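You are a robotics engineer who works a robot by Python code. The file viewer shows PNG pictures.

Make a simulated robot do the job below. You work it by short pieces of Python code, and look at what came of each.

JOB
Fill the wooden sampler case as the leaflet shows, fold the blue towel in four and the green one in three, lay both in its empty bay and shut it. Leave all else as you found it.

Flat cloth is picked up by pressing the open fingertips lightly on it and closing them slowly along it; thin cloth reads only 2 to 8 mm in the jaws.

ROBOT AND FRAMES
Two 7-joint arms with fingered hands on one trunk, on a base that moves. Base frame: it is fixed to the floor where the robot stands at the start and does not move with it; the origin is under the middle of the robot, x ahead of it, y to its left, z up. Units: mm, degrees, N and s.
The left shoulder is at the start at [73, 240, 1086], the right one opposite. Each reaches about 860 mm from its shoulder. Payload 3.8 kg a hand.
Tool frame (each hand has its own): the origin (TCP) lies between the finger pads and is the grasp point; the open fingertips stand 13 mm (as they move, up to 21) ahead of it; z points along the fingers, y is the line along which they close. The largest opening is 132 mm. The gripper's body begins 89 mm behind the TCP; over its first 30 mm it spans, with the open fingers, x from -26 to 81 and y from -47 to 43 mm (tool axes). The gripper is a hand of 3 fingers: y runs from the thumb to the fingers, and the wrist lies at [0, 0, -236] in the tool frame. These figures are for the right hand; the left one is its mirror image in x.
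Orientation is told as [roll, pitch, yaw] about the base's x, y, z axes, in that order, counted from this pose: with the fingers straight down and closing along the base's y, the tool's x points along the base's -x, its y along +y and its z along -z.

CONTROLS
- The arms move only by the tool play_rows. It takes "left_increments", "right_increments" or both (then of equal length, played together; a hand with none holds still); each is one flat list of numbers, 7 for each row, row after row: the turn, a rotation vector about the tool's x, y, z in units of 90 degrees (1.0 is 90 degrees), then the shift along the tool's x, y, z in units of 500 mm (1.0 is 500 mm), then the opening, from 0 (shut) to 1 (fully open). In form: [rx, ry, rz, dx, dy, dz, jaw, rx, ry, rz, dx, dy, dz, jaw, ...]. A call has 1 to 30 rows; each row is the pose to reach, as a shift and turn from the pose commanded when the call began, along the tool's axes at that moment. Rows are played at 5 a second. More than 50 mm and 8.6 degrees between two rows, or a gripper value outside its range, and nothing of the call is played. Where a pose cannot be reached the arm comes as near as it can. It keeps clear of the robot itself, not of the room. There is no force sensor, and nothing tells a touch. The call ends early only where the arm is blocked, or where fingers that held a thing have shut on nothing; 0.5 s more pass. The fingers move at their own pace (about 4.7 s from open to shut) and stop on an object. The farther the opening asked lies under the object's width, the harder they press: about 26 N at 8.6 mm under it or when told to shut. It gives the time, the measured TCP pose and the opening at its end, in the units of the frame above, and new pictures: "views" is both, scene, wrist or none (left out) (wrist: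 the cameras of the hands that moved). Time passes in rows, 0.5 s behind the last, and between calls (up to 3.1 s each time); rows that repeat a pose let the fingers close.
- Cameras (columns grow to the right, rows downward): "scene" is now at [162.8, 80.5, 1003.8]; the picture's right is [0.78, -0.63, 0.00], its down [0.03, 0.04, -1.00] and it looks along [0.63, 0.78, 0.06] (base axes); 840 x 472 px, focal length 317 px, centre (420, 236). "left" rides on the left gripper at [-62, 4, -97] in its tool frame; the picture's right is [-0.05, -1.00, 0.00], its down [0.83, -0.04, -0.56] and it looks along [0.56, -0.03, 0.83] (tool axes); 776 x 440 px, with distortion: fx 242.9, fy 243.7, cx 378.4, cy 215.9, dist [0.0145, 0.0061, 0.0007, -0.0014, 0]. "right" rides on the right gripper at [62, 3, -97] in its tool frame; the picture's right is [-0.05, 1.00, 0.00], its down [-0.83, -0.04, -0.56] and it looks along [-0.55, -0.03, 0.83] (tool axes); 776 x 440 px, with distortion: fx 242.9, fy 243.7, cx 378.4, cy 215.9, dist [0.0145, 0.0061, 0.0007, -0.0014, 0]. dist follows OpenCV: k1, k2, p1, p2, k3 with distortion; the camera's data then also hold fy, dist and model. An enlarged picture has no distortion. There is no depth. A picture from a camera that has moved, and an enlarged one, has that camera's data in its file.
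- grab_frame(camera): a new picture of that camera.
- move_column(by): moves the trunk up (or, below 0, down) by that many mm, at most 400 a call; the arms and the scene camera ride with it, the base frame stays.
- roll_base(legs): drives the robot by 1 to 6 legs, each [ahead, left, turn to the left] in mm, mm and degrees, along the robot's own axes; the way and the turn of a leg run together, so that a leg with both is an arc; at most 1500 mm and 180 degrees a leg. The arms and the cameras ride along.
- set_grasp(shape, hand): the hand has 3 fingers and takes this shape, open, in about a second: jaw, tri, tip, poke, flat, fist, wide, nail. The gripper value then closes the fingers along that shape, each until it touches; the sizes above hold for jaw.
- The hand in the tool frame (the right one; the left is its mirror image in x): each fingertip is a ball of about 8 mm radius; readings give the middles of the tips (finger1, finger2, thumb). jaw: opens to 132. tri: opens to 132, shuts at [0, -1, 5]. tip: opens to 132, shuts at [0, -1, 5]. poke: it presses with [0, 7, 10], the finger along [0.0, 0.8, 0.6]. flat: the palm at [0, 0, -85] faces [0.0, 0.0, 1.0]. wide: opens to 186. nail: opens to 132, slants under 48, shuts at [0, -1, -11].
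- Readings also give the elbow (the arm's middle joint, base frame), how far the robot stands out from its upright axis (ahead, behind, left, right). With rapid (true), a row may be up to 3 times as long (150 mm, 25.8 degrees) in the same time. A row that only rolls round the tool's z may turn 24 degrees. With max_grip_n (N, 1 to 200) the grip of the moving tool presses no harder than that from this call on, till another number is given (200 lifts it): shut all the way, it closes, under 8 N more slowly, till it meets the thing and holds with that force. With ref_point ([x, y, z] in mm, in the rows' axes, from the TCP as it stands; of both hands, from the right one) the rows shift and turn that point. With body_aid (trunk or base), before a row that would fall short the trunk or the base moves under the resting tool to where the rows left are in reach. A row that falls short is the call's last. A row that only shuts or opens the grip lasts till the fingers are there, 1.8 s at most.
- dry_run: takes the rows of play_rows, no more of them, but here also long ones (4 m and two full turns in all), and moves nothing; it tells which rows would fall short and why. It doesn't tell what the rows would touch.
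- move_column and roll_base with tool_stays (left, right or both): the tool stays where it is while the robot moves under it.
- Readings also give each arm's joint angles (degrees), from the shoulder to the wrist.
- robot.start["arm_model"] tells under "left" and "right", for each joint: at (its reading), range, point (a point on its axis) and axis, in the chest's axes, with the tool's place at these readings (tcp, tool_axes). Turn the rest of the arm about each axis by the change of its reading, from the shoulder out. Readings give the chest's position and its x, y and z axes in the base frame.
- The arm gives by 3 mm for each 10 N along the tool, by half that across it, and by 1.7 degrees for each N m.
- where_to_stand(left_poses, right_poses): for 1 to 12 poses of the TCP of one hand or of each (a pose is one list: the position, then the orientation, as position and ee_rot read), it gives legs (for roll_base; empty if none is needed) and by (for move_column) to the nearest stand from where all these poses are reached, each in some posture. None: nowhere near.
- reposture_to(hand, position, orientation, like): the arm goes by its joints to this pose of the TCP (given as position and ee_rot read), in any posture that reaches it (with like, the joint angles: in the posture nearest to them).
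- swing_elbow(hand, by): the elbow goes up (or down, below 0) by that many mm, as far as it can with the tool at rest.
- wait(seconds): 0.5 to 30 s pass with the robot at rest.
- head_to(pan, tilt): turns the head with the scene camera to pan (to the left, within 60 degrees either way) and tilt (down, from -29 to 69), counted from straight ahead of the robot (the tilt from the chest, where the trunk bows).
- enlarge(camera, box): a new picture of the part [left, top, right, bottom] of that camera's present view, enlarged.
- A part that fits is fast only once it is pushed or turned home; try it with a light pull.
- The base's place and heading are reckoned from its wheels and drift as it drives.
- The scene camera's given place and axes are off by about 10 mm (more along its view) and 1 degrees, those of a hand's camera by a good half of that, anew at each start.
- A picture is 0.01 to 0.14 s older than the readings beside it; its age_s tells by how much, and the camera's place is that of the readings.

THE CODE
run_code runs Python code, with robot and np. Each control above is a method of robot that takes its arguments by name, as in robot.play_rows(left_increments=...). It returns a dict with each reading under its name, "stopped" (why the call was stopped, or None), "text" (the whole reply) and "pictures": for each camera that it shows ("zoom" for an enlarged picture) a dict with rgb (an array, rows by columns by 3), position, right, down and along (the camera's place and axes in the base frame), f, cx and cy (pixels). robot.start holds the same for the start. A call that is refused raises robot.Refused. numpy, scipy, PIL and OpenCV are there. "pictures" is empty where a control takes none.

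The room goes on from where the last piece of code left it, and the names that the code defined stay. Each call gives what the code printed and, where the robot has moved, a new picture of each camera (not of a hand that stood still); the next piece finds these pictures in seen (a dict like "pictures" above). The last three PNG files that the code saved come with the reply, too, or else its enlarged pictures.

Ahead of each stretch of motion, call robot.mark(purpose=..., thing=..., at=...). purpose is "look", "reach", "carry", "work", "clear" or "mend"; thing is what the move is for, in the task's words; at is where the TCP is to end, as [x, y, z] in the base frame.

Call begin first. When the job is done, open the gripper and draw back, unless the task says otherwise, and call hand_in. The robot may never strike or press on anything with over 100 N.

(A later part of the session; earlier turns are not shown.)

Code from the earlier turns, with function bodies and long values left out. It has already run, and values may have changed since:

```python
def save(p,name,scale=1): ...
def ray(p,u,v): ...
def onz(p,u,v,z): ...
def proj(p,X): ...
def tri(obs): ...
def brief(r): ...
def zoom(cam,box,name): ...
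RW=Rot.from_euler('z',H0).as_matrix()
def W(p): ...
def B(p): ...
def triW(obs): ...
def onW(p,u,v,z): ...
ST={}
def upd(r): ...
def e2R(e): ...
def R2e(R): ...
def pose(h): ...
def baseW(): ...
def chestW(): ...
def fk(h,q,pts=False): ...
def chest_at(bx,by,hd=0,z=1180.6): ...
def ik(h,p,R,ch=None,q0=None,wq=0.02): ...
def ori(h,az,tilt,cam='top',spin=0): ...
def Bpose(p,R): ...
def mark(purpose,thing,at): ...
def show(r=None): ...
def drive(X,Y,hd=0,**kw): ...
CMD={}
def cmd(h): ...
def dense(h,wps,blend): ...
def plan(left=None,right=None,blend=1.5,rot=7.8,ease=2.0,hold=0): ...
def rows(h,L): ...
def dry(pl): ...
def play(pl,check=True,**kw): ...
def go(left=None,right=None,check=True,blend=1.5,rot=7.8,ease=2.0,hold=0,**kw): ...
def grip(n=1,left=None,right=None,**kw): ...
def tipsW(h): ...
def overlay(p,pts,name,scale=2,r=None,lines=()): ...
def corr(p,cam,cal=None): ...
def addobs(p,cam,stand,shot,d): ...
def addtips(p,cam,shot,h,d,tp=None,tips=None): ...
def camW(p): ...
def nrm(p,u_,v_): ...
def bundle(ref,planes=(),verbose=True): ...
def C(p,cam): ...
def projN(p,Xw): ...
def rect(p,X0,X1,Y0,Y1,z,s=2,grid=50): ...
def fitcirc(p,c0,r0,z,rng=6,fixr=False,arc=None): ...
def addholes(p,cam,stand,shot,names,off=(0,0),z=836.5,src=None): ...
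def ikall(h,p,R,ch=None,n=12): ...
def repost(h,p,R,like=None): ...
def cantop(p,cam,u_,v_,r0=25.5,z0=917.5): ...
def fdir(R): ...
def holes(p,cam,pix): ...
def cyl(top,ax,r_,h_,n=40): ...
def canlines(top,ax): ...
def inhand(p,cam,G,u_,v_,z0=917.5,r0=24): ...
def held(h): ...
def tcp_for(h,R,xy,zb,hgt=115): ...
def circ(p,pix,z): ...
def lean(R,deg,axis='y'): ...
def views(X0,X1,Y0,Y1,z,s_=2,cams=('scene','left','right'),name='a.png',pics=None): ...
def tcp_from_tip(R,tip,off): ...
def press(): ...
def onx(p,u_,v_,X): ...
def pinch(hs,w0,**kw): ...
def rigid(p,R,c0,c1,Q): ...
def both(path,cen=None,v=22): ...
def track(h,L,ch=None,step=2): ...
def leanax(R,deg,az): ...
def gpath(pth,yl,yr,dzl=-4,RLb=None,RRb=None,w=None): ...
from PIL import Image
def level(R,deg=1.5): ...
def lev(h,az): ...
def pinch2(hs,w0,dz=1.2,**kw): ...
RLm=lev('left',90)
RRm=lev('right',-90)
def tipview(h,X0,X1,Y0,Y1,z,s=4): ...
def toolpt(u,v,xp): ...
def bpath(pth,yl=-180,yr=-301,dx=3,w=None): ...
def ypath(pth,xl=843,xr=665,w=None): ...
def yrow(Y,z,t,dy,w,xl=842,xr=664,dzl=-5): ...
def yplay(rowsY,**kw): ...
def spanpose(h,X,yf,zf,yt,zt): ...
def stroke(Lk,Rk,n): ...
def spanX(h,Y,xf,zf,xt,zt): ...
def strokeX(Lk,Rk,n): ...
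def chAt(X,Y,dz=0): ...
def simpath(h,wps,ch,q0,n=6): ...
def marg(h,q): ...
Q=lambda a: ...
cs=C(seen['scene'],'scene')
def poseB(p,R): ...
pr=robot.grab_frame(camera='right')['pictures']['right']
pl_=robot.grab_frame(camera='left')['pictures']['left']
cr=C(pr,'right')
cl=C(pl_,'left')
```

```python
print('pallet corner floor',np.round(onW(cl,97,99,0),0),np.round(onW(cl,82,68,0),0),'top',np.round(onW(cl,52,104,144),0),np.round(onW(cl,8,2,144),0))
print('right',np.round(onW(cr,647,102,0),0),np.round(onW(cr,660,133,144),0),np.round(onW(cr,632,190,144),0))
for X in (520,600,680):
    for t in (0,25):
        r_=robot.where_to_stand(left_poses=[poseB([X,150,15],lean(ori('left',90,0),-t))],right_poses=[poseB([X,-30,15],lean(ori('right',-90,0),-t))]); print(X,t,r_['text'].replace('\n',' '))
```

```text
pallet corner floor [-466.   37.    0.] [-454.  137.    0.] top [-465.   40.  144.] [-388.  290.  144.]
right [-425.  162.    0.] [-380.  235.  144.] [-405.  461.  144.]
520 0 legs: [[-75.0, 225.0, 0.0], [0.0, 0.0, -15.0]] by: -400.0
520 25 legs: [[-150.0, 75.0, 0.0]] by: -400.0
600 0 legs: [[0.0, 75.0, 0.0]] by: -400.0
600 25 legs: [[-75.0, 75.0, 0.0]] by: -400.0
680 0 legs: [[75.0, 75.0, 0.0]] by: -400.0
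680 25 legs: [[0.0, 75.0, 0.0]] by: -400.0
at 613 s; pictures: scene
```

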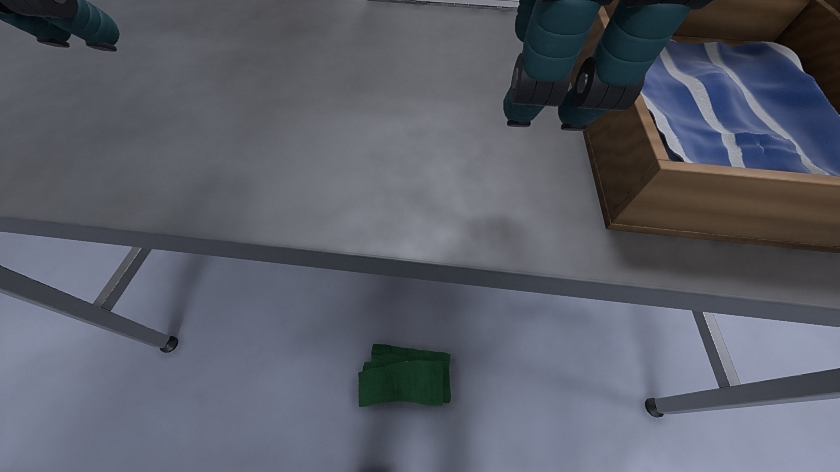

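```python
mark('mend','green towel',[400,25,525])
r=drive(45,60,-2); show(r)
r=upd(robot.move_column(by=-400)); CMD.clear(); print(r['text']); show(r)
```

```text
left [411.6 234.  929.3] z [-0.02, -0.0, -1.0] y [-1.0, -0.0, 0.02] w 59.4 q [102, 68, -98, 124, -84, 69, 75] elb [ 317.9  494.7 1274. ]
right [398.9  24.5 924.4] z [-0.03, -0.0, -1.0] y [-1.0, -0.0, 0.03] w 58.7 q [90, 38, -76, 111, 88, -87, -90] elb [ 375.3 -272.  1181. ]
base [41.6 51.8 -1.8] chest [  29.1   56.6 1180.4] t 615.5
time: 621.2
left_position: [1035.7, 1141.6, 488.7]
left_ee_rot: [8.2, 0.0, 13.3]
left_gripper_width: 59.4
left_shape: jaw
left_fingertips: [[-11.8, 37.8, 5.2], [12.1, 38.1, 4.3], [-0.2, -38.7, 4.0]]
left_joint angles: [98.7, 79.6, -57.5, 143.9, -90.9, 90.5, 89.8]
left_elbow: [1326.0, 1206.9, 725.0]
right_position: [828.1, 1109.3, 525.1]
right_ee_rot: [1.8, -0.1, 13.3]
right_gripper_width: 58.7
right_shape: jaw
right_fingertips: [[11.9, 37.4, 5.3], [-11.8, 37.1, 4.9], [0.6, -39.0, 4.3]]
right_joint angles: [112.3, 39.0, -60.1, 134.6, 84.7, -107.6, -64.4]
right_elbow: [589.1, 948.9, 670.0]
trunk travel left (down, up): [-77.0, 404.0]
robot x, y, heading: [772.9, 1463.1, -78.6]
stands out: [540.0, 300.0, 550.0, 360.0]
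chest position: [800.2, 1351.2, 773.8]
chest axes: [[0.1401, -0.6829, -0.7169], [0.9796, 0.201, 0.0], [0.1441, -0.7023, 0.6971]]
head pan, tilt: [0.0, 57.3]
left [414.4 234.3 488.7] z [-0.14, -0.0, -0.99] y [-0.99, -0.0, 0.14] w 59.4 q [99, 80, -58, 144, -91, 90, 90] elb [417.2 531.8 725. ]
right [398.5  24.8 525.1] z [-0.03, 0.0, -1.0] y [-1.0, -0.0, 0.03] w 58.7 q [112, 39, -60, 135, 85, -108, -64] elb [ 500.1 -244.6  670. ]
base [41.4 51.8 -1.8] chest [156.6  52.8 773.8] t 621.2
at 621 s; pictures: scene, right, left
```

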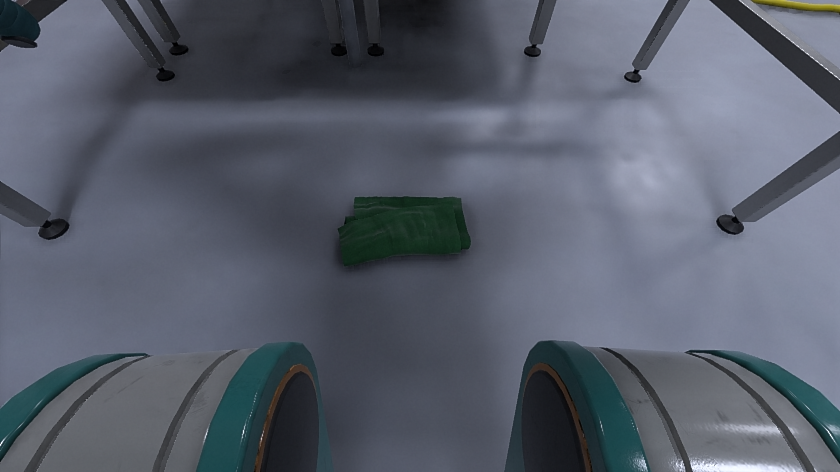

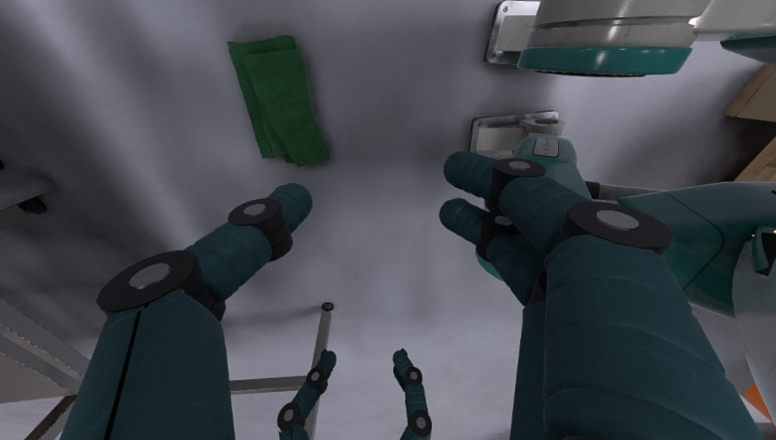

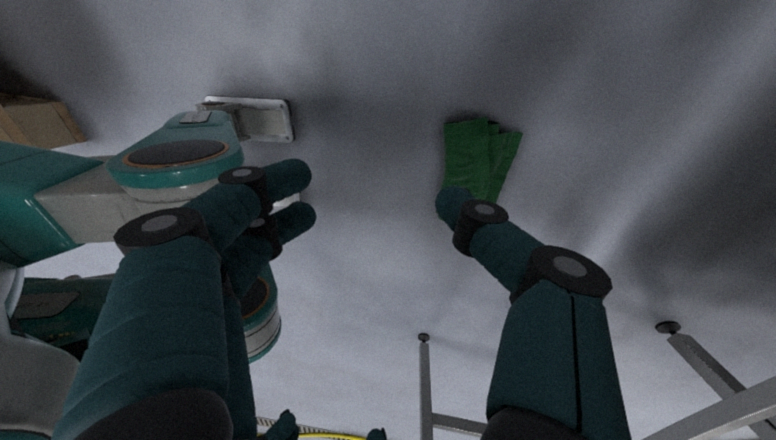

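```python
z1=zoom('scene',[325,180,485,280],'z1.png'); z2=zoom('right',[190,20,370,180],'z2.png'); z3=zoom('left',[410,100,560,215],'z3.png')
print(W(seen['scene']['position']))
```

```text
[212.4  51.3 570.3]
at 621 s; pictures: z1.png, z2.png, z3.png
```

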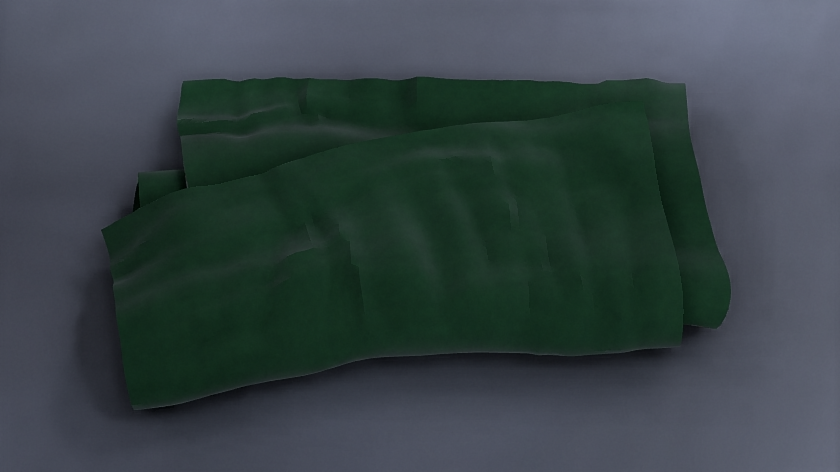

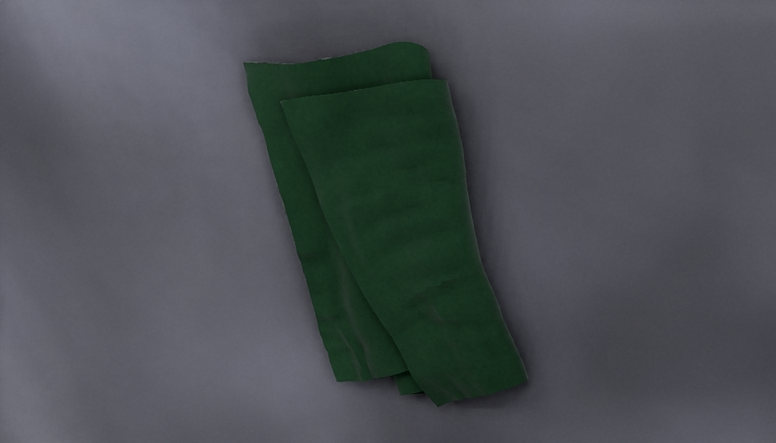

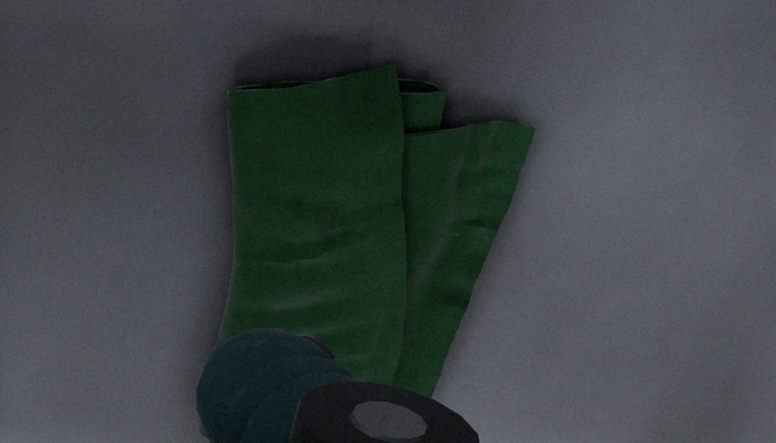

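```python
cs=C(seen['scene'],'scene')
for nm,uv in dict(Bl=(355,197),Br=(461,197),Al=(339,228),Ar=(453,202),Amid=(400,208),nl=(345,265),nr=(459,252),Cl=(346,216)).items(): print(nm,np.round(onW(cs,*uv,8),0))
mark('mend','green towel',[500,0,200])
r=go(left=[([450,200,380],RLm,44,35),([490,165,300],lean(RLm,-8),44,35)],right=[([440,0,400],RRm,44,35),([490,-10,300],lean(RRm,-8),44,35)])
if r is not None:
    r=upd(robot.move_column(by=-76)); CMD.clear(); show(r); print(ST['stands out'],ST['chest axes'],ST['trunk travel left (down, up)'])
```

```text
Bl [688. 173.   8.]
Br [681. -66.   8.]
Al [605. 200.   8.]
Ar [667. -46.   8.]
Amid [654.  72.   8.]
nl [517. 180.   8.]
nr [539. -45.   8.]
Cl [636. 188.   8.]
10 rows: every row is in reach
left [490.2 165.8 299.3] z [0.11, 0.0, -0.99] y [-0.99, -0.0, -0.11] w 43.6 q [87, 56, -74, 119, -135, 81, 89] elb [431.  455.6 597.1]
right [491.  -11.  299.7] z [0.11, -0.0, -0.99] y [-0.99, -0.0, -0.11] w 43.6 q [97, 46, -82, 113, 48, -81, -87] elb [ 450.7 -301.   602. ]
base [41.4 51.8 -1.8] chest [156.5  52.9 774.3] t 623.8
left [490.  165.6 223.9] z [0.11, 0.0, -0.99] y [-0.99, -0.0, -0.11] w 43.6 q [68, 48, -52, 120, -146, 93, 76] elb [373.  449.6 457.2]
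right [490.5 -10.6 224.3] z [0.11, -0.01, -0.99] y [-0.99, -0.0, -0.11] w 43.6 q [91, 44, -77, 114, 43, -85, -89] elb [ 443.7 -304.4  506. ]
base [41.4 51.8 -1.8] chest [173.1  52.7 710.5] t 625.3
[510.0, 290.0, 470.0, 410.0] [[0.1356, -0.6607, -0.7383], [0.9796, 0.201, 0.0], [0.1484, -0.7232, 0.6745]] [-1.0, 480.0]
at 625 s; pictures: scene, right, left
```

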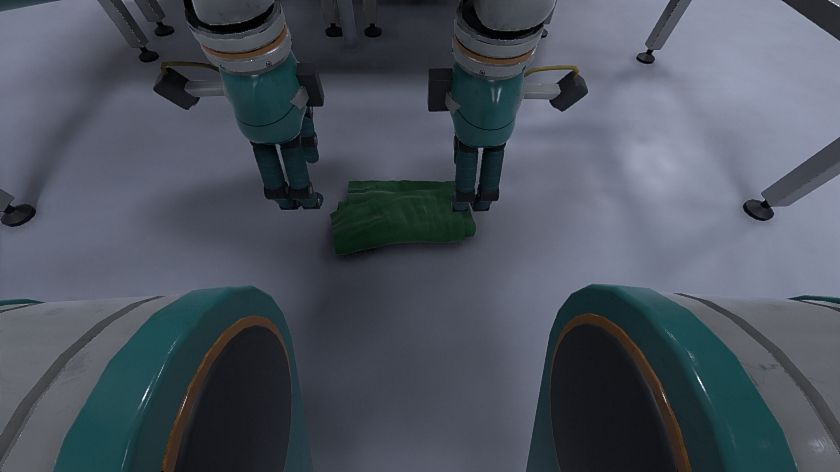

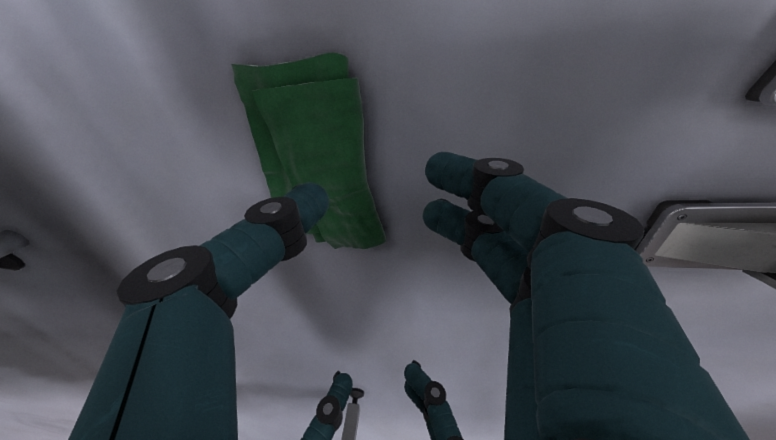

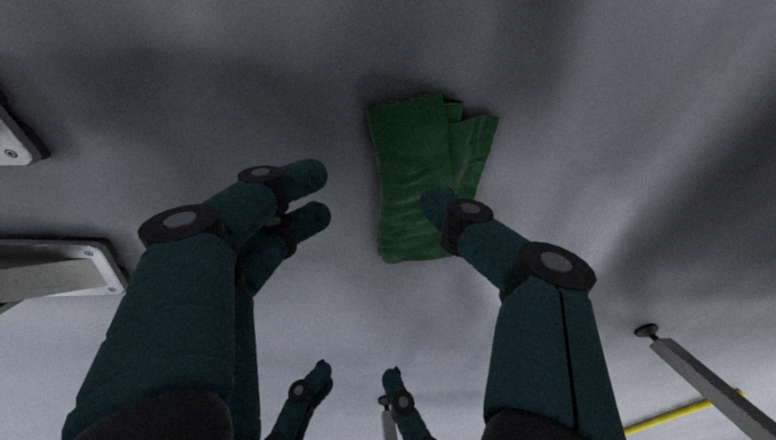

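```python
cp,cR=chestW(); b=baseW()
for BX,BY in((95,-80),(115,-80),(135,-80)):
    ch=chAt(BX,BY,0)
    w=[([490+BX-41,165+BY-52,224],lean(RLm,-8)),([630,100,120],lev('left',30)),([664,128,14],lev('left',0))]
    print(BX,simpath('left',w,ch,ST['left_joint angles']))
```

```text
95 [([84, 52, -72, 85, -125, 65, 2], 0, [489.0, 310.0, 506.0]), ([86, 37, -79, 48, -114, 46, -48], 0, [492.0, 235.0, 467.0])]
115 [([83, 53, -73, 90, -126, 65, 5], 0, [504.0, 318.0, 506.0]), ([85, 40, -82, 55, -116, 46, -41], 0, [509.0, 252.0, 470.0])]
135 [([82, 55, -74, 93, -128, 65, 9], 0, [518.0, 326.0, 507.0]), ([84, 42, -84, 61, -119, 45, -36], 0, [526.0, 265.0, 473.0])]
at 625 s; pictures: none, as the robot has not moved
```

```python
mark('mend','green towel',[664,128,45])
r=drive(100,-15,-1.8); show(r); print(r['stopped'],ST['stands out'])
r=go(left=[([625,115,130],lev('left',35),44,32),([662,128,48],lev('left',0),44,20)])
```

```text
left [550.2  95.9 223.3] z [0.11, 0.0, -0.99] y [-0.99, -0.0, -0.11] w 43.6 q [68, 48, -52, 120, -146, 93, 76] elb [433.9 380.  457.1]
right [550.4 -80.5 224. ] z [0.11, -0.01, -0.99] y [-0.99, 0.0, -0.11] w 43.6 q [91, 44, -77, 114, 43, -85, -89] elb [ 502.5 -373.6  505.9]
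base [100.7 -12.5  -1.6] chest [233.2 -16.7 710.6] t 626.7
None [510.0, 290.0, 470.0, 410.0]
14 rows: every row is in reach
left [662.2 128.5  48. ] z [0.0, 0.03, -1.0] y [-0.0, 1.0, 0.03] w 43.6 q [85, 37, -73, 60, -125, 56, -36] elb [499.2 295.7 467.2]
right [550.6 -80.8 224. ] z [0.11, -0.01, -0.99] y [-0.99, 0.0, -0.11] w 43.6 q [91, 44, -77, 114, 43, -85, -89] elb [ 503.6 -373.9  506. ]
base [100.9 -12.8  -1.6] chest [233.4 -16.8 710.6] t 630.5
at 631 s; pictures: scene, right, left
```

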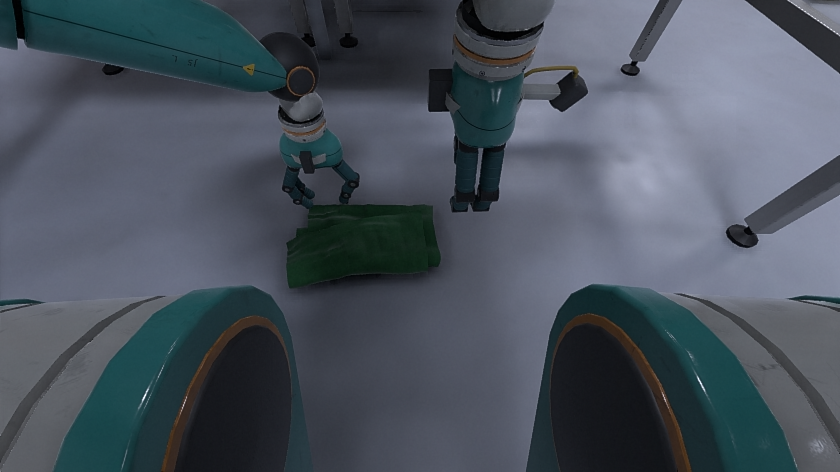

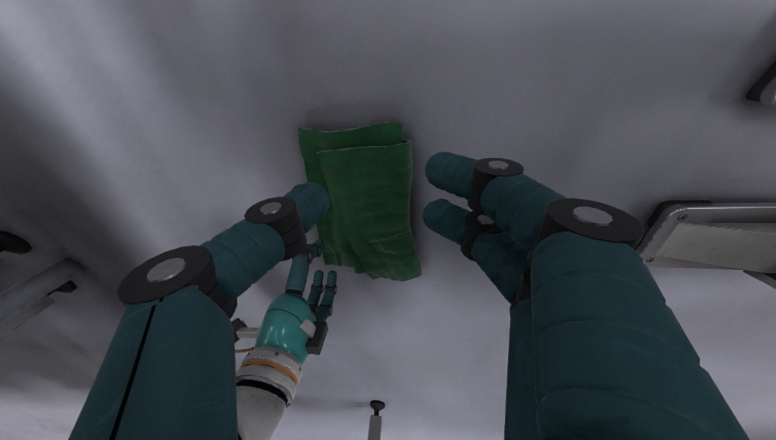

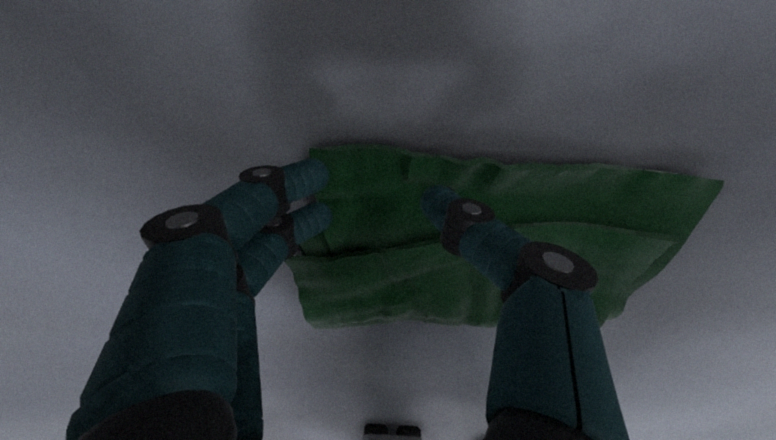

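```python
Image.fromarray(tipview('left',580,740,40,220,4,4)).save('r.png')
cl=C(seen['left'],'left'); cs=C(seen['scene'],'scene')
z1=zoom('scene',[230,150,420,270],'z1.png')
```

```text
at 631 s; pictures: r.png, z1.png
```

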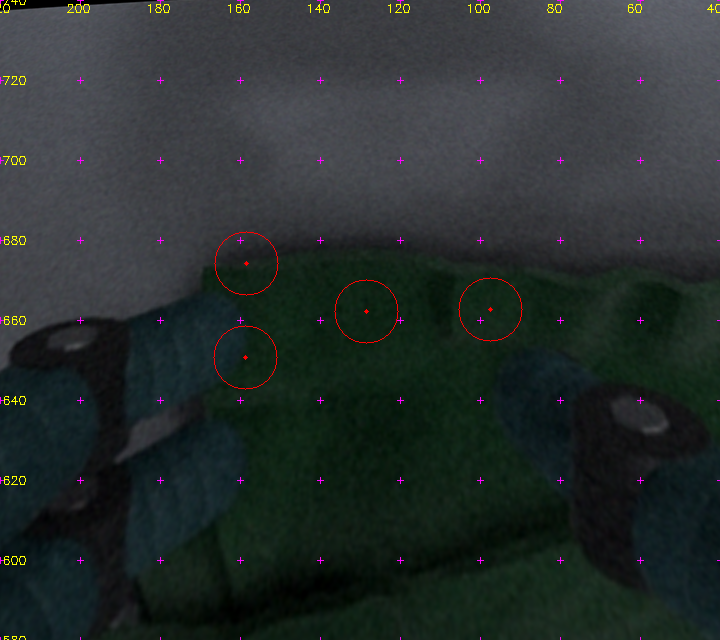

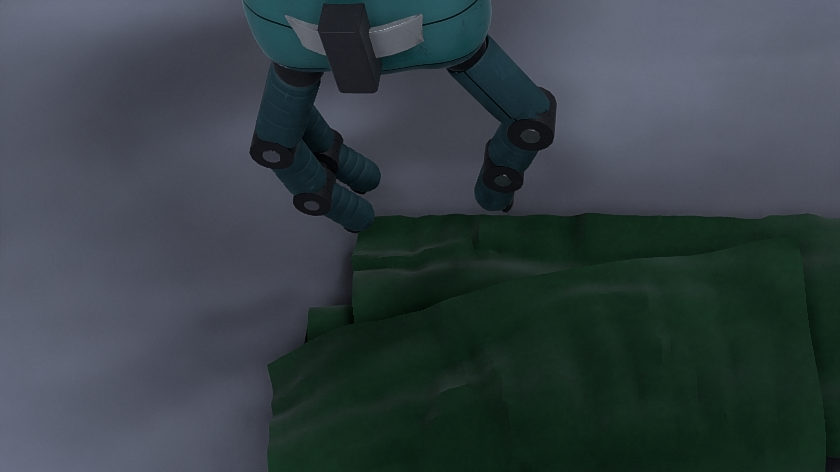

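```python
Rf=lev('left',0)
r=go(left=[([653,127,28],Rf,42,10),([653,127,12],Rf,42,4)],hold=1); print(press(),tipsW('left'))
k=0
while press()['left'][2]<1.8 and k<4:
    p_,_=cmd('left'); r=go(left=[(p_-np.array([0,0,3]),Rf,42,3)],ease=0,hold=1); print(press()); k+=1
```

```text
10 rows: every row is in reach
left [653.5 126.7  15.7] z [0.0, 0.02, -1.0] y [0.0, 1.0, 0.02] w 42.6 q [84, 32, -74, 51, -124, 52, -40] elb [490.  273.1 451.9]
right [550.5 -80.7 224.2] z [0.11, -0.01, -0.99] y [-0.99, 0.0, -0.11] w 43.6 q [91, 44, -77, 114, 43, -85, -89] elb [ 503.6 -373.9  506. ]
base [100.8 -12.8  -1.6] chest [233.1 -17.  710.6] t 632.9
{'left': [0.5, -0.3, 3.7], 'right': [0.0, 0.0, 0.0]} [array([665.5, 155.4,  11.3]), array([641.8, 156. ,  11. ]), array([653.4,  98.1,  11.1])]
at 633 s; pictures: scene, left
```

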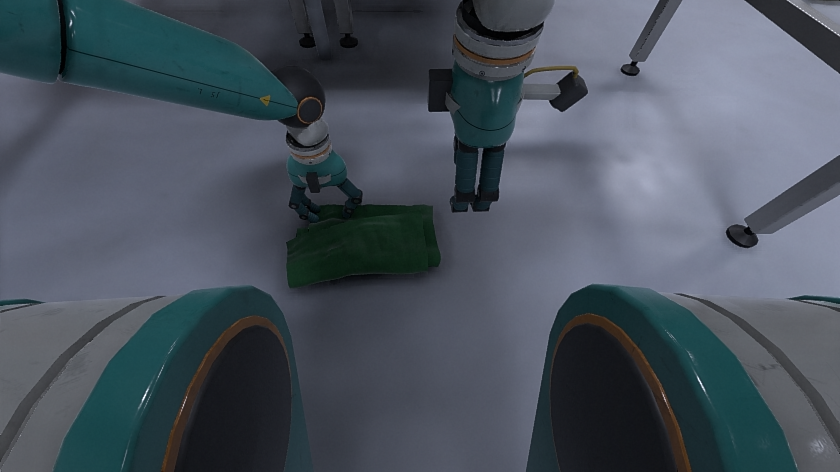

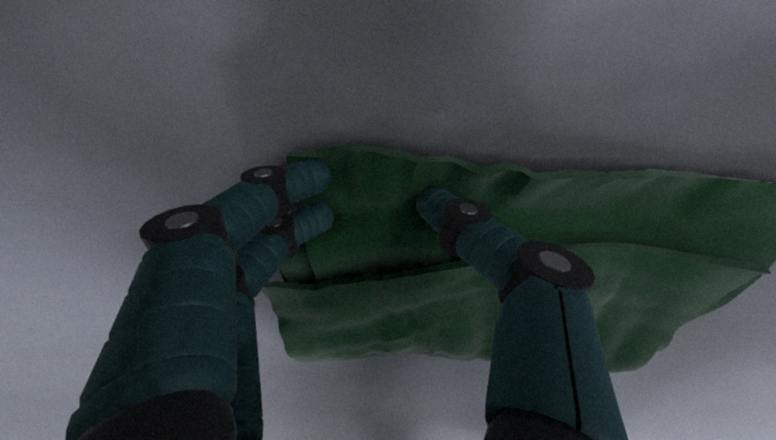

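```python
pinch2(['left'],42,dz=-0.5)
mark('mend','green towel',[540,120,300])
r=go(left=[([653,127,45],Rf,0,10),([630,125,170],Rf,0,24),([560,120,300],Rf,0,26)])
print(ST['left_fingertips'])
```

```text
left [654.2 128.5  15.7] z [0.0, 0.03, -1.0] y [-0.0, 1.0, 0.03] w 0.0 q [84, 32, -74, 51, -124, 52, -40] elb [490.8 272.2 451.9]
right [550.5 -80.7 224.2] z [0.11, -0.01, -0.99] y [-0.99, 0.0, -0.11] w 43.6 q [91, 44, -77, 114, 43, -85, -89] elb [ 503.6 -373.9  506. ]
base [100.9 -12.8  -1.6] chest [233.1 -17.  710.6] t 637.3
{'left': [1.2, 1.5, 3.2], 'right': [0.0, 0.0, 0.0]} {'left': [[-12.2, 8.2, 4.5], [12.9, 8.3, 5.7], [0.0, -8.0, 3.5]]}
17 rows: every row is in reach
left [559.9 120.7 301.1] z [-0.0, 0.02, -1.0] y [0.0, 1.0, 0.02] w 0.0 q [92, 63, -66, 126, -119, 88, -4] elb [512.5 408.8 570. ]
right [550.6 -80.8 224. ] z [0.11, -0.01, -0.99] y [-0.99, 0.0, -0.11] w 43.6 q [91, 44, -77, 114, 43, -85, -89] elb [ 503.6 -373.9  506. ]
base [100.9 -12.8  -1.6] chest [233.4 -16.9 710.5] t 641.0
[[-12.0, 7.9, 5.4], [11.4, 6.9, 6.1], [0.0, -8.0, 3.5]]
at 641 s; pictures: scene, left
```

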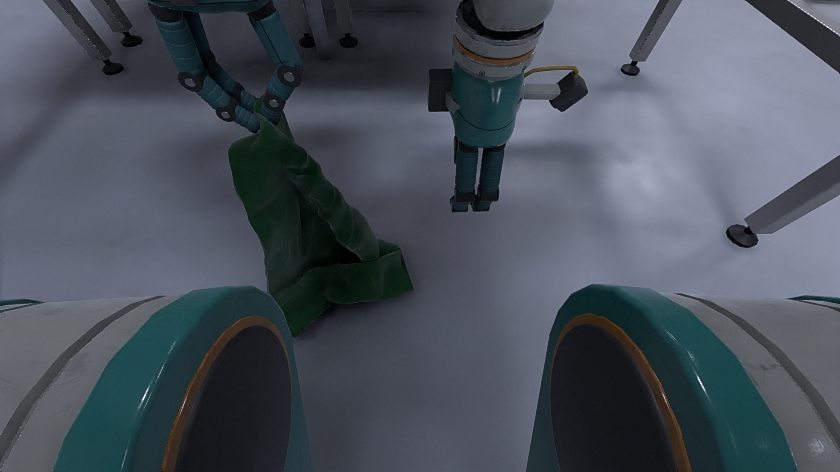

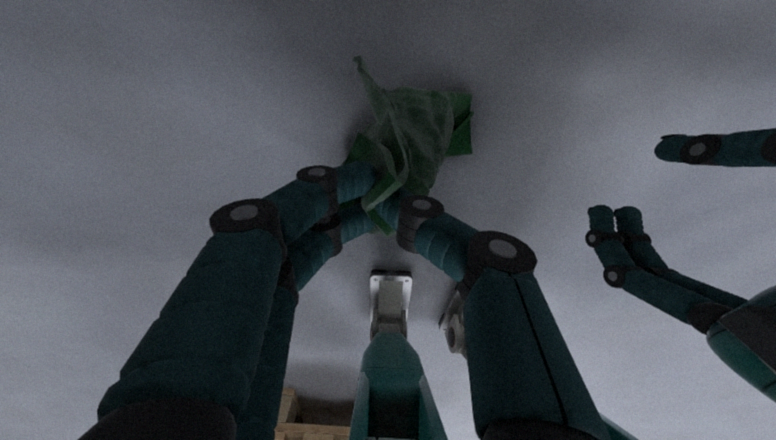

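```python
mark('mend','green towel',[430,160,790])
r=go(left=[([545,160,315],ori('left',88,0),0,26)])
r=drive(-10,-10,-1.6); show(r); print(ST['stands out'])
b=baseW(); print('front',b[0]+ST['stands out'][0])
if b[0]+ST['stands out'][0]<525:
    r=upd(robot.move_column(by=400)); CMD.clear(); show(r); print(r['stopped'],ST['stands out'],ST['trunk travel left (down, up)'])
```

```text
14 rows: every row is in reach
left [545.3 160.8 315.3] z [-0.0, 0.0, -1.0] y [-1.0, 0.03, 0.0] w 0.0 q [78, 68, -50, 132, -120, 92, 77] elb [465.4 448.7 558.1]
right [550.6 -80.8 224. ] z [0.11, -0.01, -0.99] y [-0.99, 0.0, -0.11] w 43.6 q [91, 44, -77, 114, 43, -85, -89] elb [ 503.6 -373.9  506. ]
base [100.9 -12.8  -1.6] chest [233.4 -16.8 710.7] t 644.2
left [433.  164.  315.1] z [-0.0, 0.0, -1.0] y [-1.0, 0.04, 0.0] w 0.0 q [78, 68, -50, 132, -120, 92, 77] elb [353.2 452.2 558. ]
right [438.1 -77.6 224.2] z [0.11, -0.01, -0.99] y [-0.99, 0.0, -0.11] w 43.6 q [91, 44, -77, 114, 43, -85, -89] elb [ 390.3 -370.9  505.9]
base [-14.2  -8.2  -1.8] chest [120.8 -13.  710.9] t 645.7
[510.0, 290.0, 540.0, 410.0]
front 495.75952342028273
left [431.9 164.4 714. ] z [0.0, 0.0, -1.0] y [-1.0, 0.04, -0.0] w 0.0 q [62, 54, -50, 112, -117, 93, 63] elb [282.6 422.7 950. ]
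right [436.5 -77.6 622.4] z [0.11, -0.01, -0.99] y [-0.99, 0.0, -0.11] w 43.6 q [77, 36, -78, 95, 53, -76, -102] elb [ 320.3 -349.5  940.1]
base [-14.8  -8.1  -1.8] chest [  22.6   -9.8 1102.3] t 651.3
None [510.0, 280.0, 510.0, 390.0] [-401.0, 80.0]
at 651 s; pictures: scene, right, left
```

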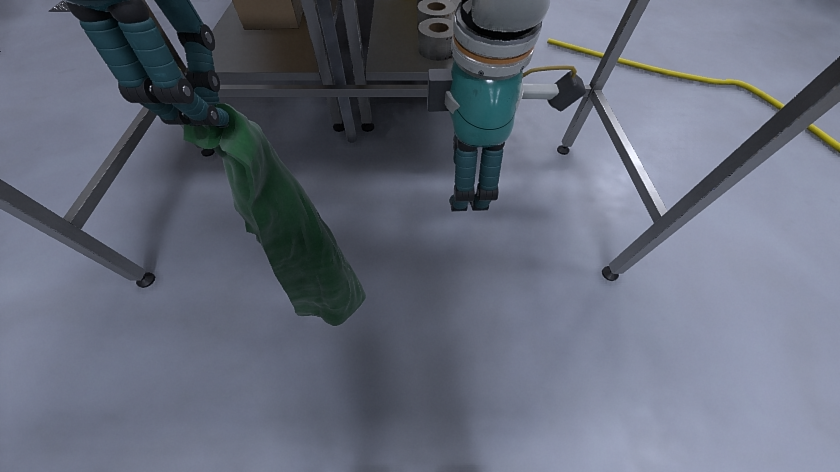

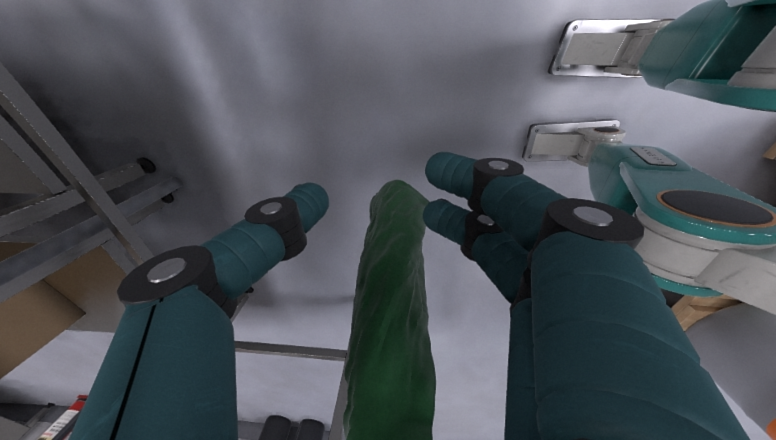

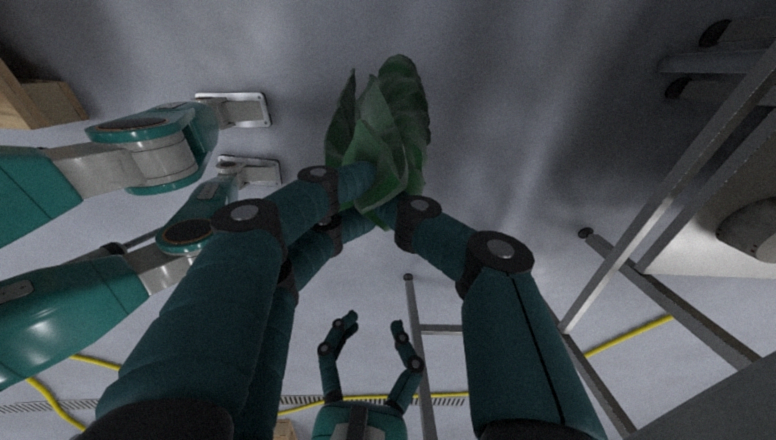

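```python
mark('mend','green towel',[720,150,1335])
r=upd(robot.move_column(by=76)); CMD.clear()
r=go(left=[([430,130,1050],ori('left',88,0),0,36),([435,60,1335],lean(ori('left',88,0),-25),0,36)],right=[([420,-170,880],RRm,44,36),([410,-250,1010],RRm,44,36)])
if r is not None:
    upd(robot.head_to(pan=0,tilt=25))
```

```text
18 rows: every row is in reach
left [ 433.9   58.  1337.1] z [0.43, 0.01, -0.9] y [-0.9, 0.03, -0.43] w 0.0 q [138, 53, -76, 87, -72, 102, 66] elb [ 237.6  314.1 1431.9]
right [ 408.8 -250.8 1012.2] z [-0.02, 0.0, -1.0] y [-1.0, -0.0, 0.02] w 43.6 q [80, 68, -57, 109, 96, -98, -123] elb [ 230.2 -484.3 1207. ]
base [-14.8  -8.1  -1.8] chest [ -24.7   -8.3 1180.5] t 657.7
at 659 s; pictures: scene, right, left
```

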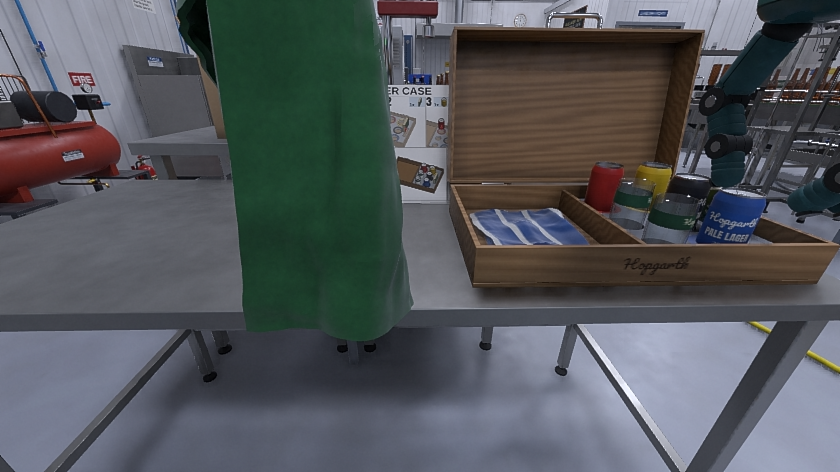

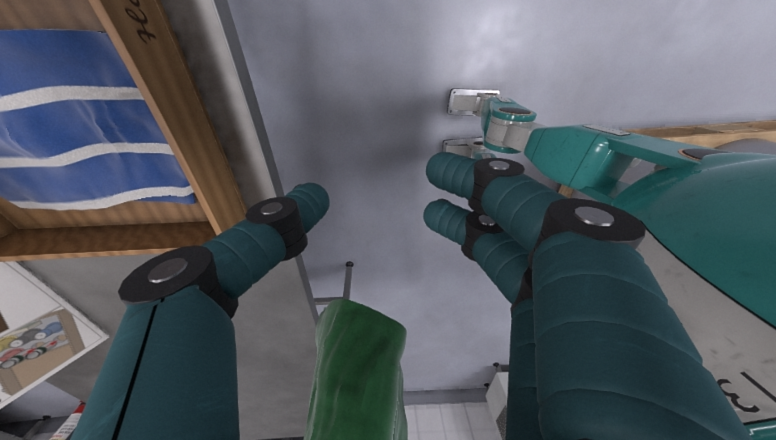

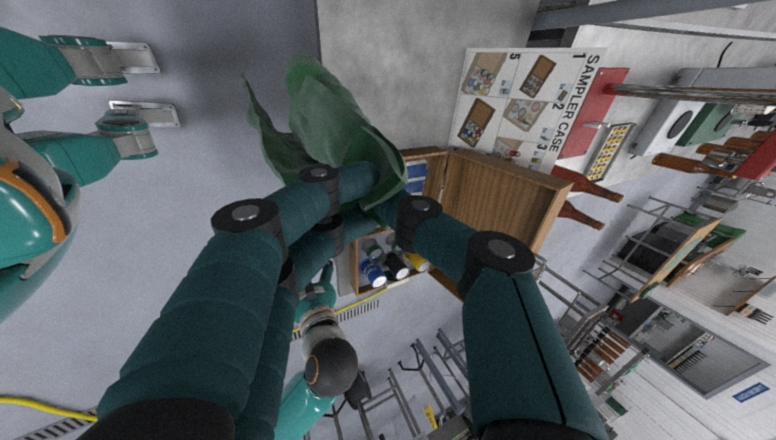

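```python
cs=C(seen['scene'],'scene'); cl=C(seen['left'],'left'); cr=C(seen['right'],'right')
print('lowest',triW([(cs,365,342),(cr,355,302)]))
for uv in [(245,331),(412,305),(365,342),(215,85),(178,20),(210,0),(378,0)]: print(uv,[np.round(onx(cs,*uv,X),0).tolist() for X in (380,430,480)])
z1=zoom('left',[220,30,440,240],'z1.png'); z2=zoom('right',[250,280,480,440],'z2.png')
for P in [(434,58,830),(434,158,830),(434,-42,830),(384,58,830),(484,58,830),(434,58,1100),(434,158,1100)]: print(P,projN(cl,np.array([P],float)).round(),projN(cr,np.array([P],float)).round())
```

```text
lowest (array([457.2,  30. , 847.5]), [7.1, 7.1])
(245, 331) [[380.0, 89.0, 923.0], [430.0, 120.0, 880.0], [480.0, 151.0, 837.0]]
(412, 305) [[380.0, -16.0, 940.0], [430.0, -17.0, 902.0], [480.0, -19.0, 864.0]]
(365, 342) [[380.0, 15.0, 911.0], [430.0, 23.0, 864.0], [480.0, 31.0, 817.0]]
(215, 85) [[380.0, 72.0, 1063.0], [430.0, 97.0, 1063.0], [480.0, 123.0, 1063.0]]
(178, 20) [[380.0, 80.0, 1087.0], [430.0, 109.0, 1095.0], [480.0, 137.0, 1103.0]]
(210, 0) [[380.0, 66.0, 1094.0], [430.0, 89.0, 1104.0], [480.0, 113.0, 1114.0]]
(378, 0) [[380.0, -2.0, 1095.0], [430.0, 1.0, 1106.0], [480.0, 3.0, 1116.0]]
(434, 58, 830) [[268.  87.]] [[373. 299.]]
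(434, 158, 830) [[254.  23.]] [[376. 331.]]
(434, -42, 830) [[279. 137.]] [[368. 258.]]
(384, 58, 830) [[241.  88.]] [[401. 298.]]
(484, 58, 830) [[294.  86.]] [[345. 301.]]
(434, 58, 1100) [[290. 112.]] [[370. 587.]]
(434, 158, 1100) [[269.  -0.]] [[377. 589.]]
at 662 s; pictures: z1.png, z2.png
```

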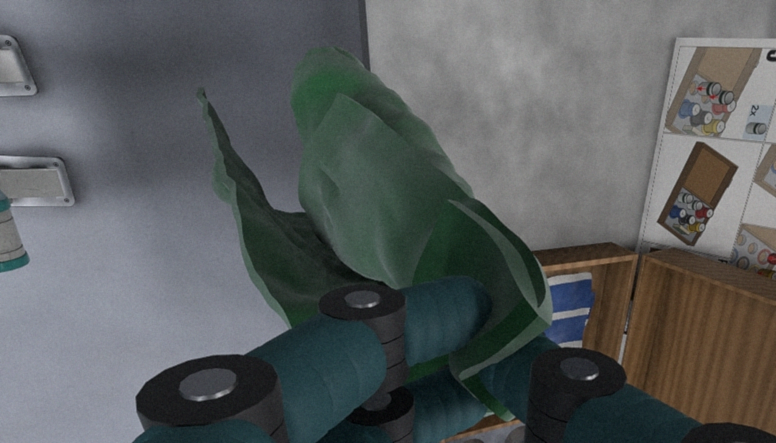

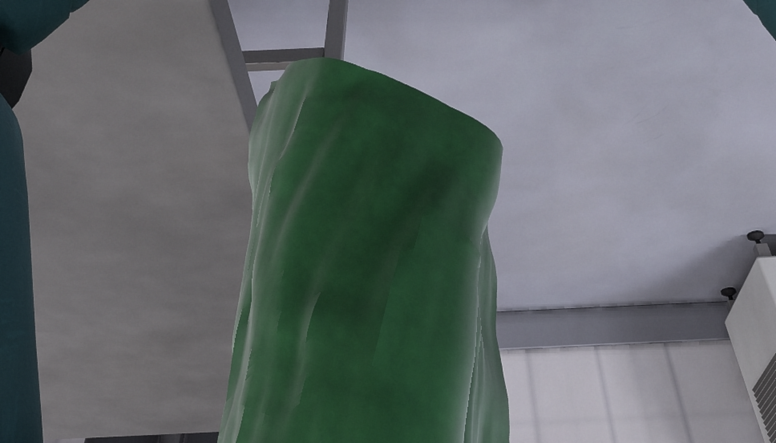

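```python
mark('mend','green towel',[720,225,1337])
r=drive(270,160,0); show(r)
upd(robot.head_to(pan=8,tilt=38))
```

```text
left [ 720.6  243.8 1337.7] z [0.43, 0.02, -0.9] y [-0.9, 0.0, -0.43] w 0.0 q [138, 53, -76, 87, -72, 102, 66] elb [ 515.9  493.2 1432.1]
right [ 706.7  -64.9 1011.9] z [-0.02, 0.0, -1.0] y [-1.0, -0.04, 0.02] w 43.6 q [80, 68, -57, 109, 96, -98, -123] elb [ 536.2 -304.5 1207.1]
base [278.1 164.2   0.2] chest [ 264.7  161.8 1180.6] t 664.8
at 666 s; pictures: scene, right, left
```

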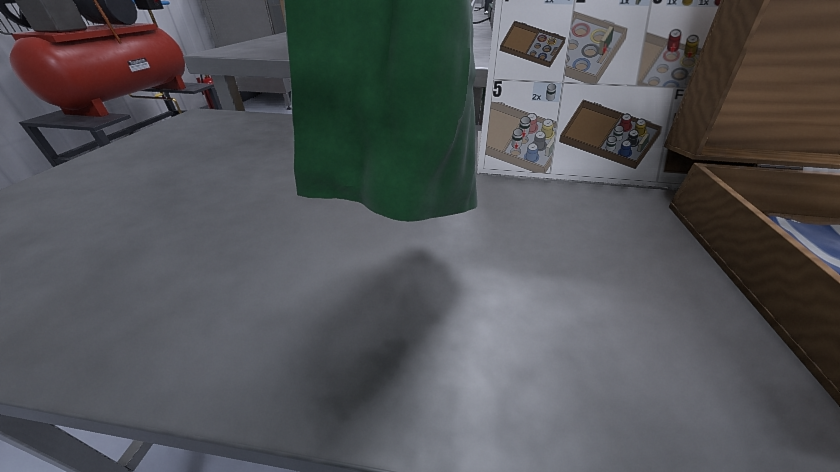

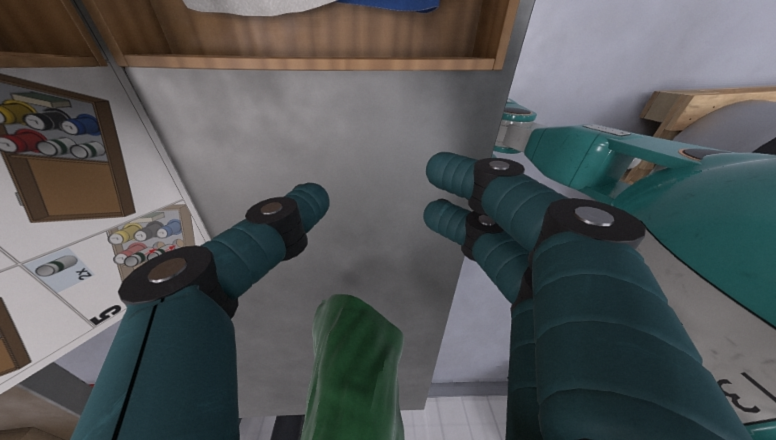

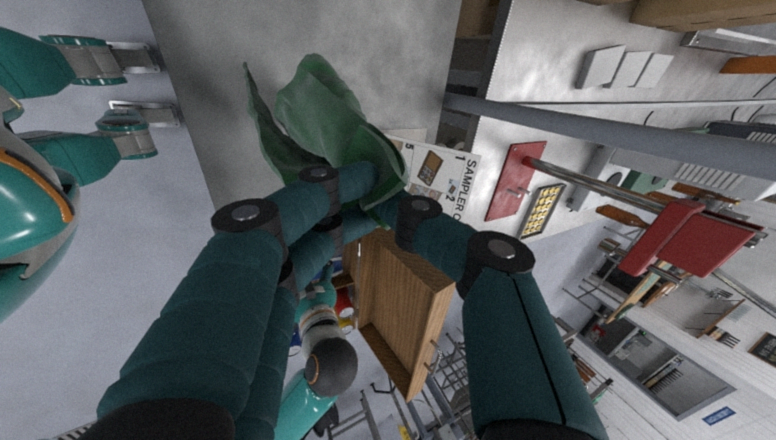

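```python
Rl=lambda t:lean(ori('left',90,0),-t)
mark('mend','green towel',[665,70,880])
r=go(left=[([770,480,1335],Rl(28),0,32),([785,575,1322],Rl(28),0,22),([782,560,1285],Rl(26),0,16),([725,320,1085],Rl(12),0,24),([665,70,880],Rl(0),0,24)],
     right=[([700,-90,1015],None,None,30),([695,-110,1020],None,None,30),([690,-120,1020],None,None,30),([690,-130,1020],None,None,30),([690,-135,1020],None,None,30)])
```

```text
44 rows: every row is in reach
left [664.3  70.5 880.4] z [-0.0, -0.0, -1.0] y [-1.0, 0.0, 0.0] w 0.0 q [102, 17, -91, 87, -86, 72, 88] elb [ 626.8  353.3 1207.3]
right [ 689.8 -134.6 1020.2] z [-0.02, 0.0, -1.0] y [-1.0, -0.04, 0.02] w 43.6 q [75, 79, -53, 112, 98, -97, -131] elb [ 484.6 -344.7 1221. ]
base [278.3 164.3   0.2] chest [ 264.6  162.1 1181. ] t 675.9
at 676 s; pictures: scene, right, left
```

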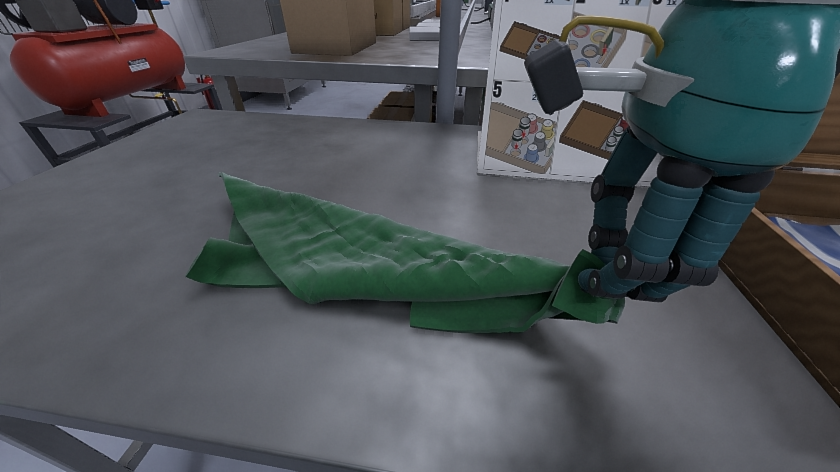

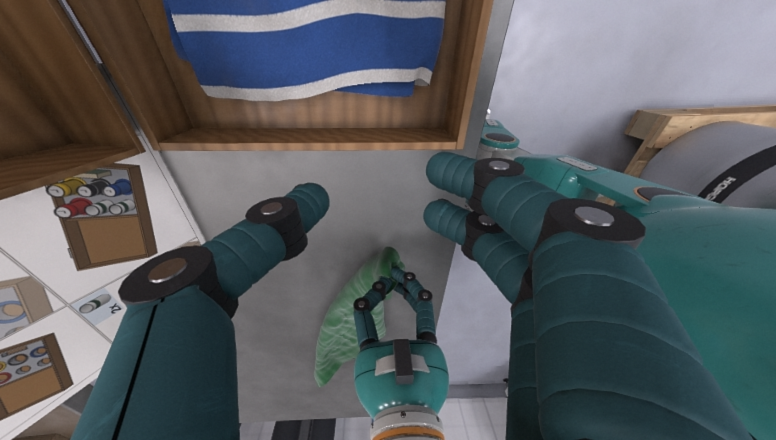

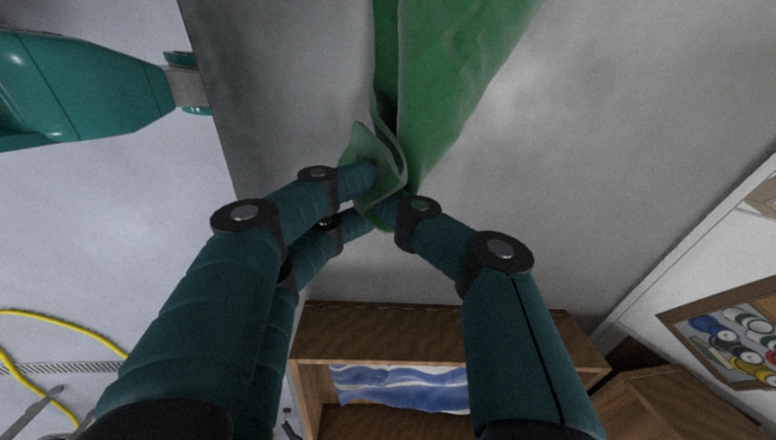

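```python
cs=C(seen['scene'],'scene')
Image.fromarray(rect(cs,560,940,0,620,805,2)).save('r.png')
z1=zoom('scene',[380,220,660,378],'z1.png')
```

```text
at 676 s; pictures: r.png, z1.png
```

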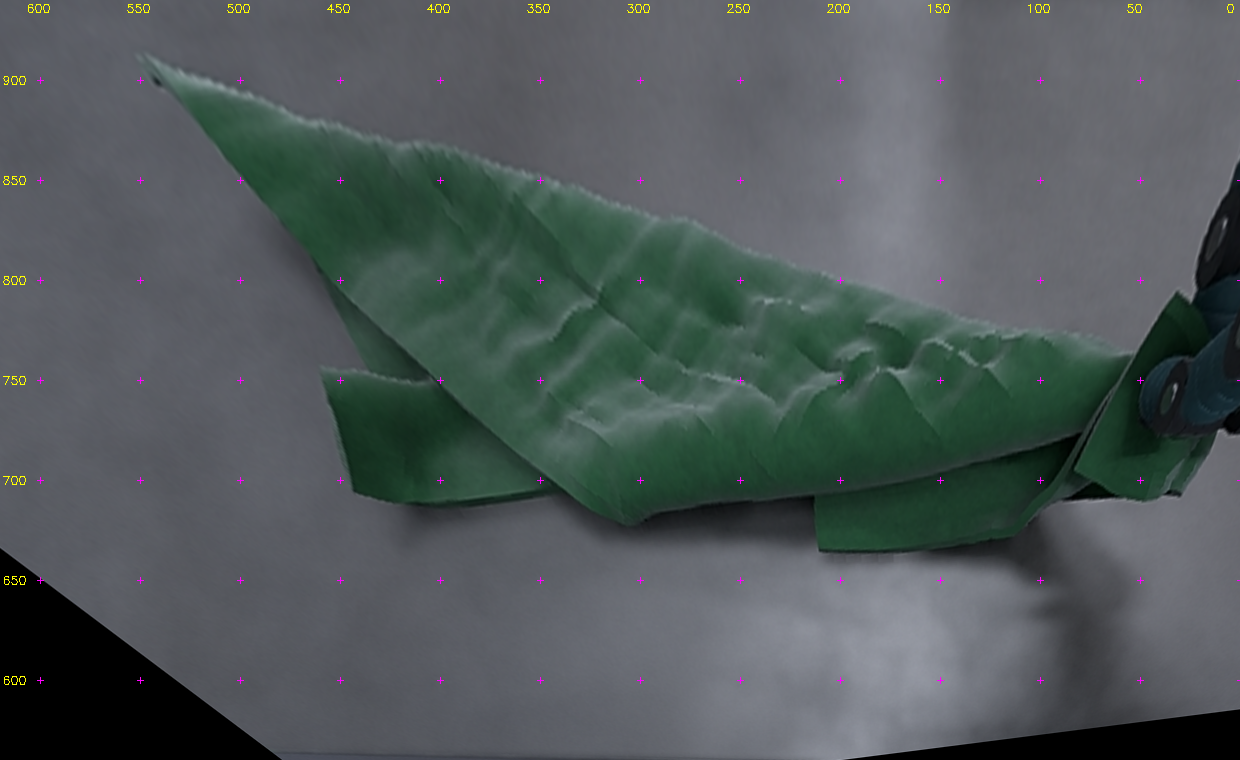

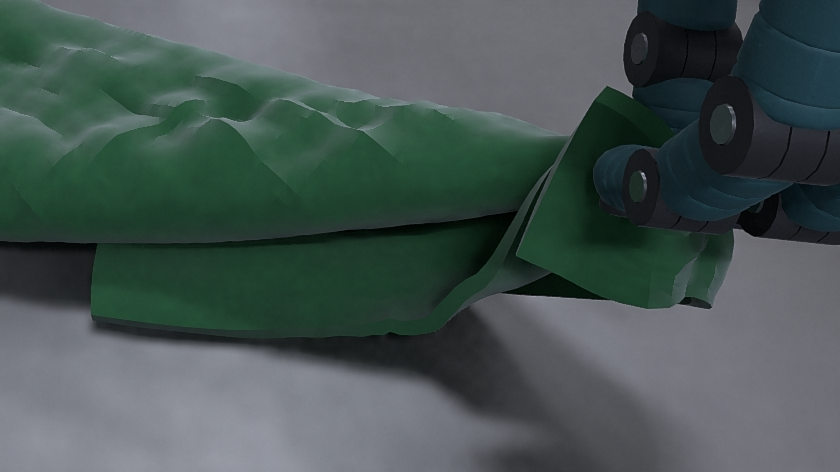

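```python
import inspect
print(pose('left'), pose('right'), baseW())
```

```text
(array([664.3,  70.5, 880.4]), array([[-0., -1., -0.],
       [-1.,  0., -0.],
       [ 0.,  0., -1.]])) (array([ 689.8, -134.6, 1020.2]), array([[ 0., -1., -0.],
       [-1., -0.,  0.],
       [-0.,  0., -1.]])) [278.3 164.3   0.2]
at 676 s; pictures: none, as the robot has not moved
```

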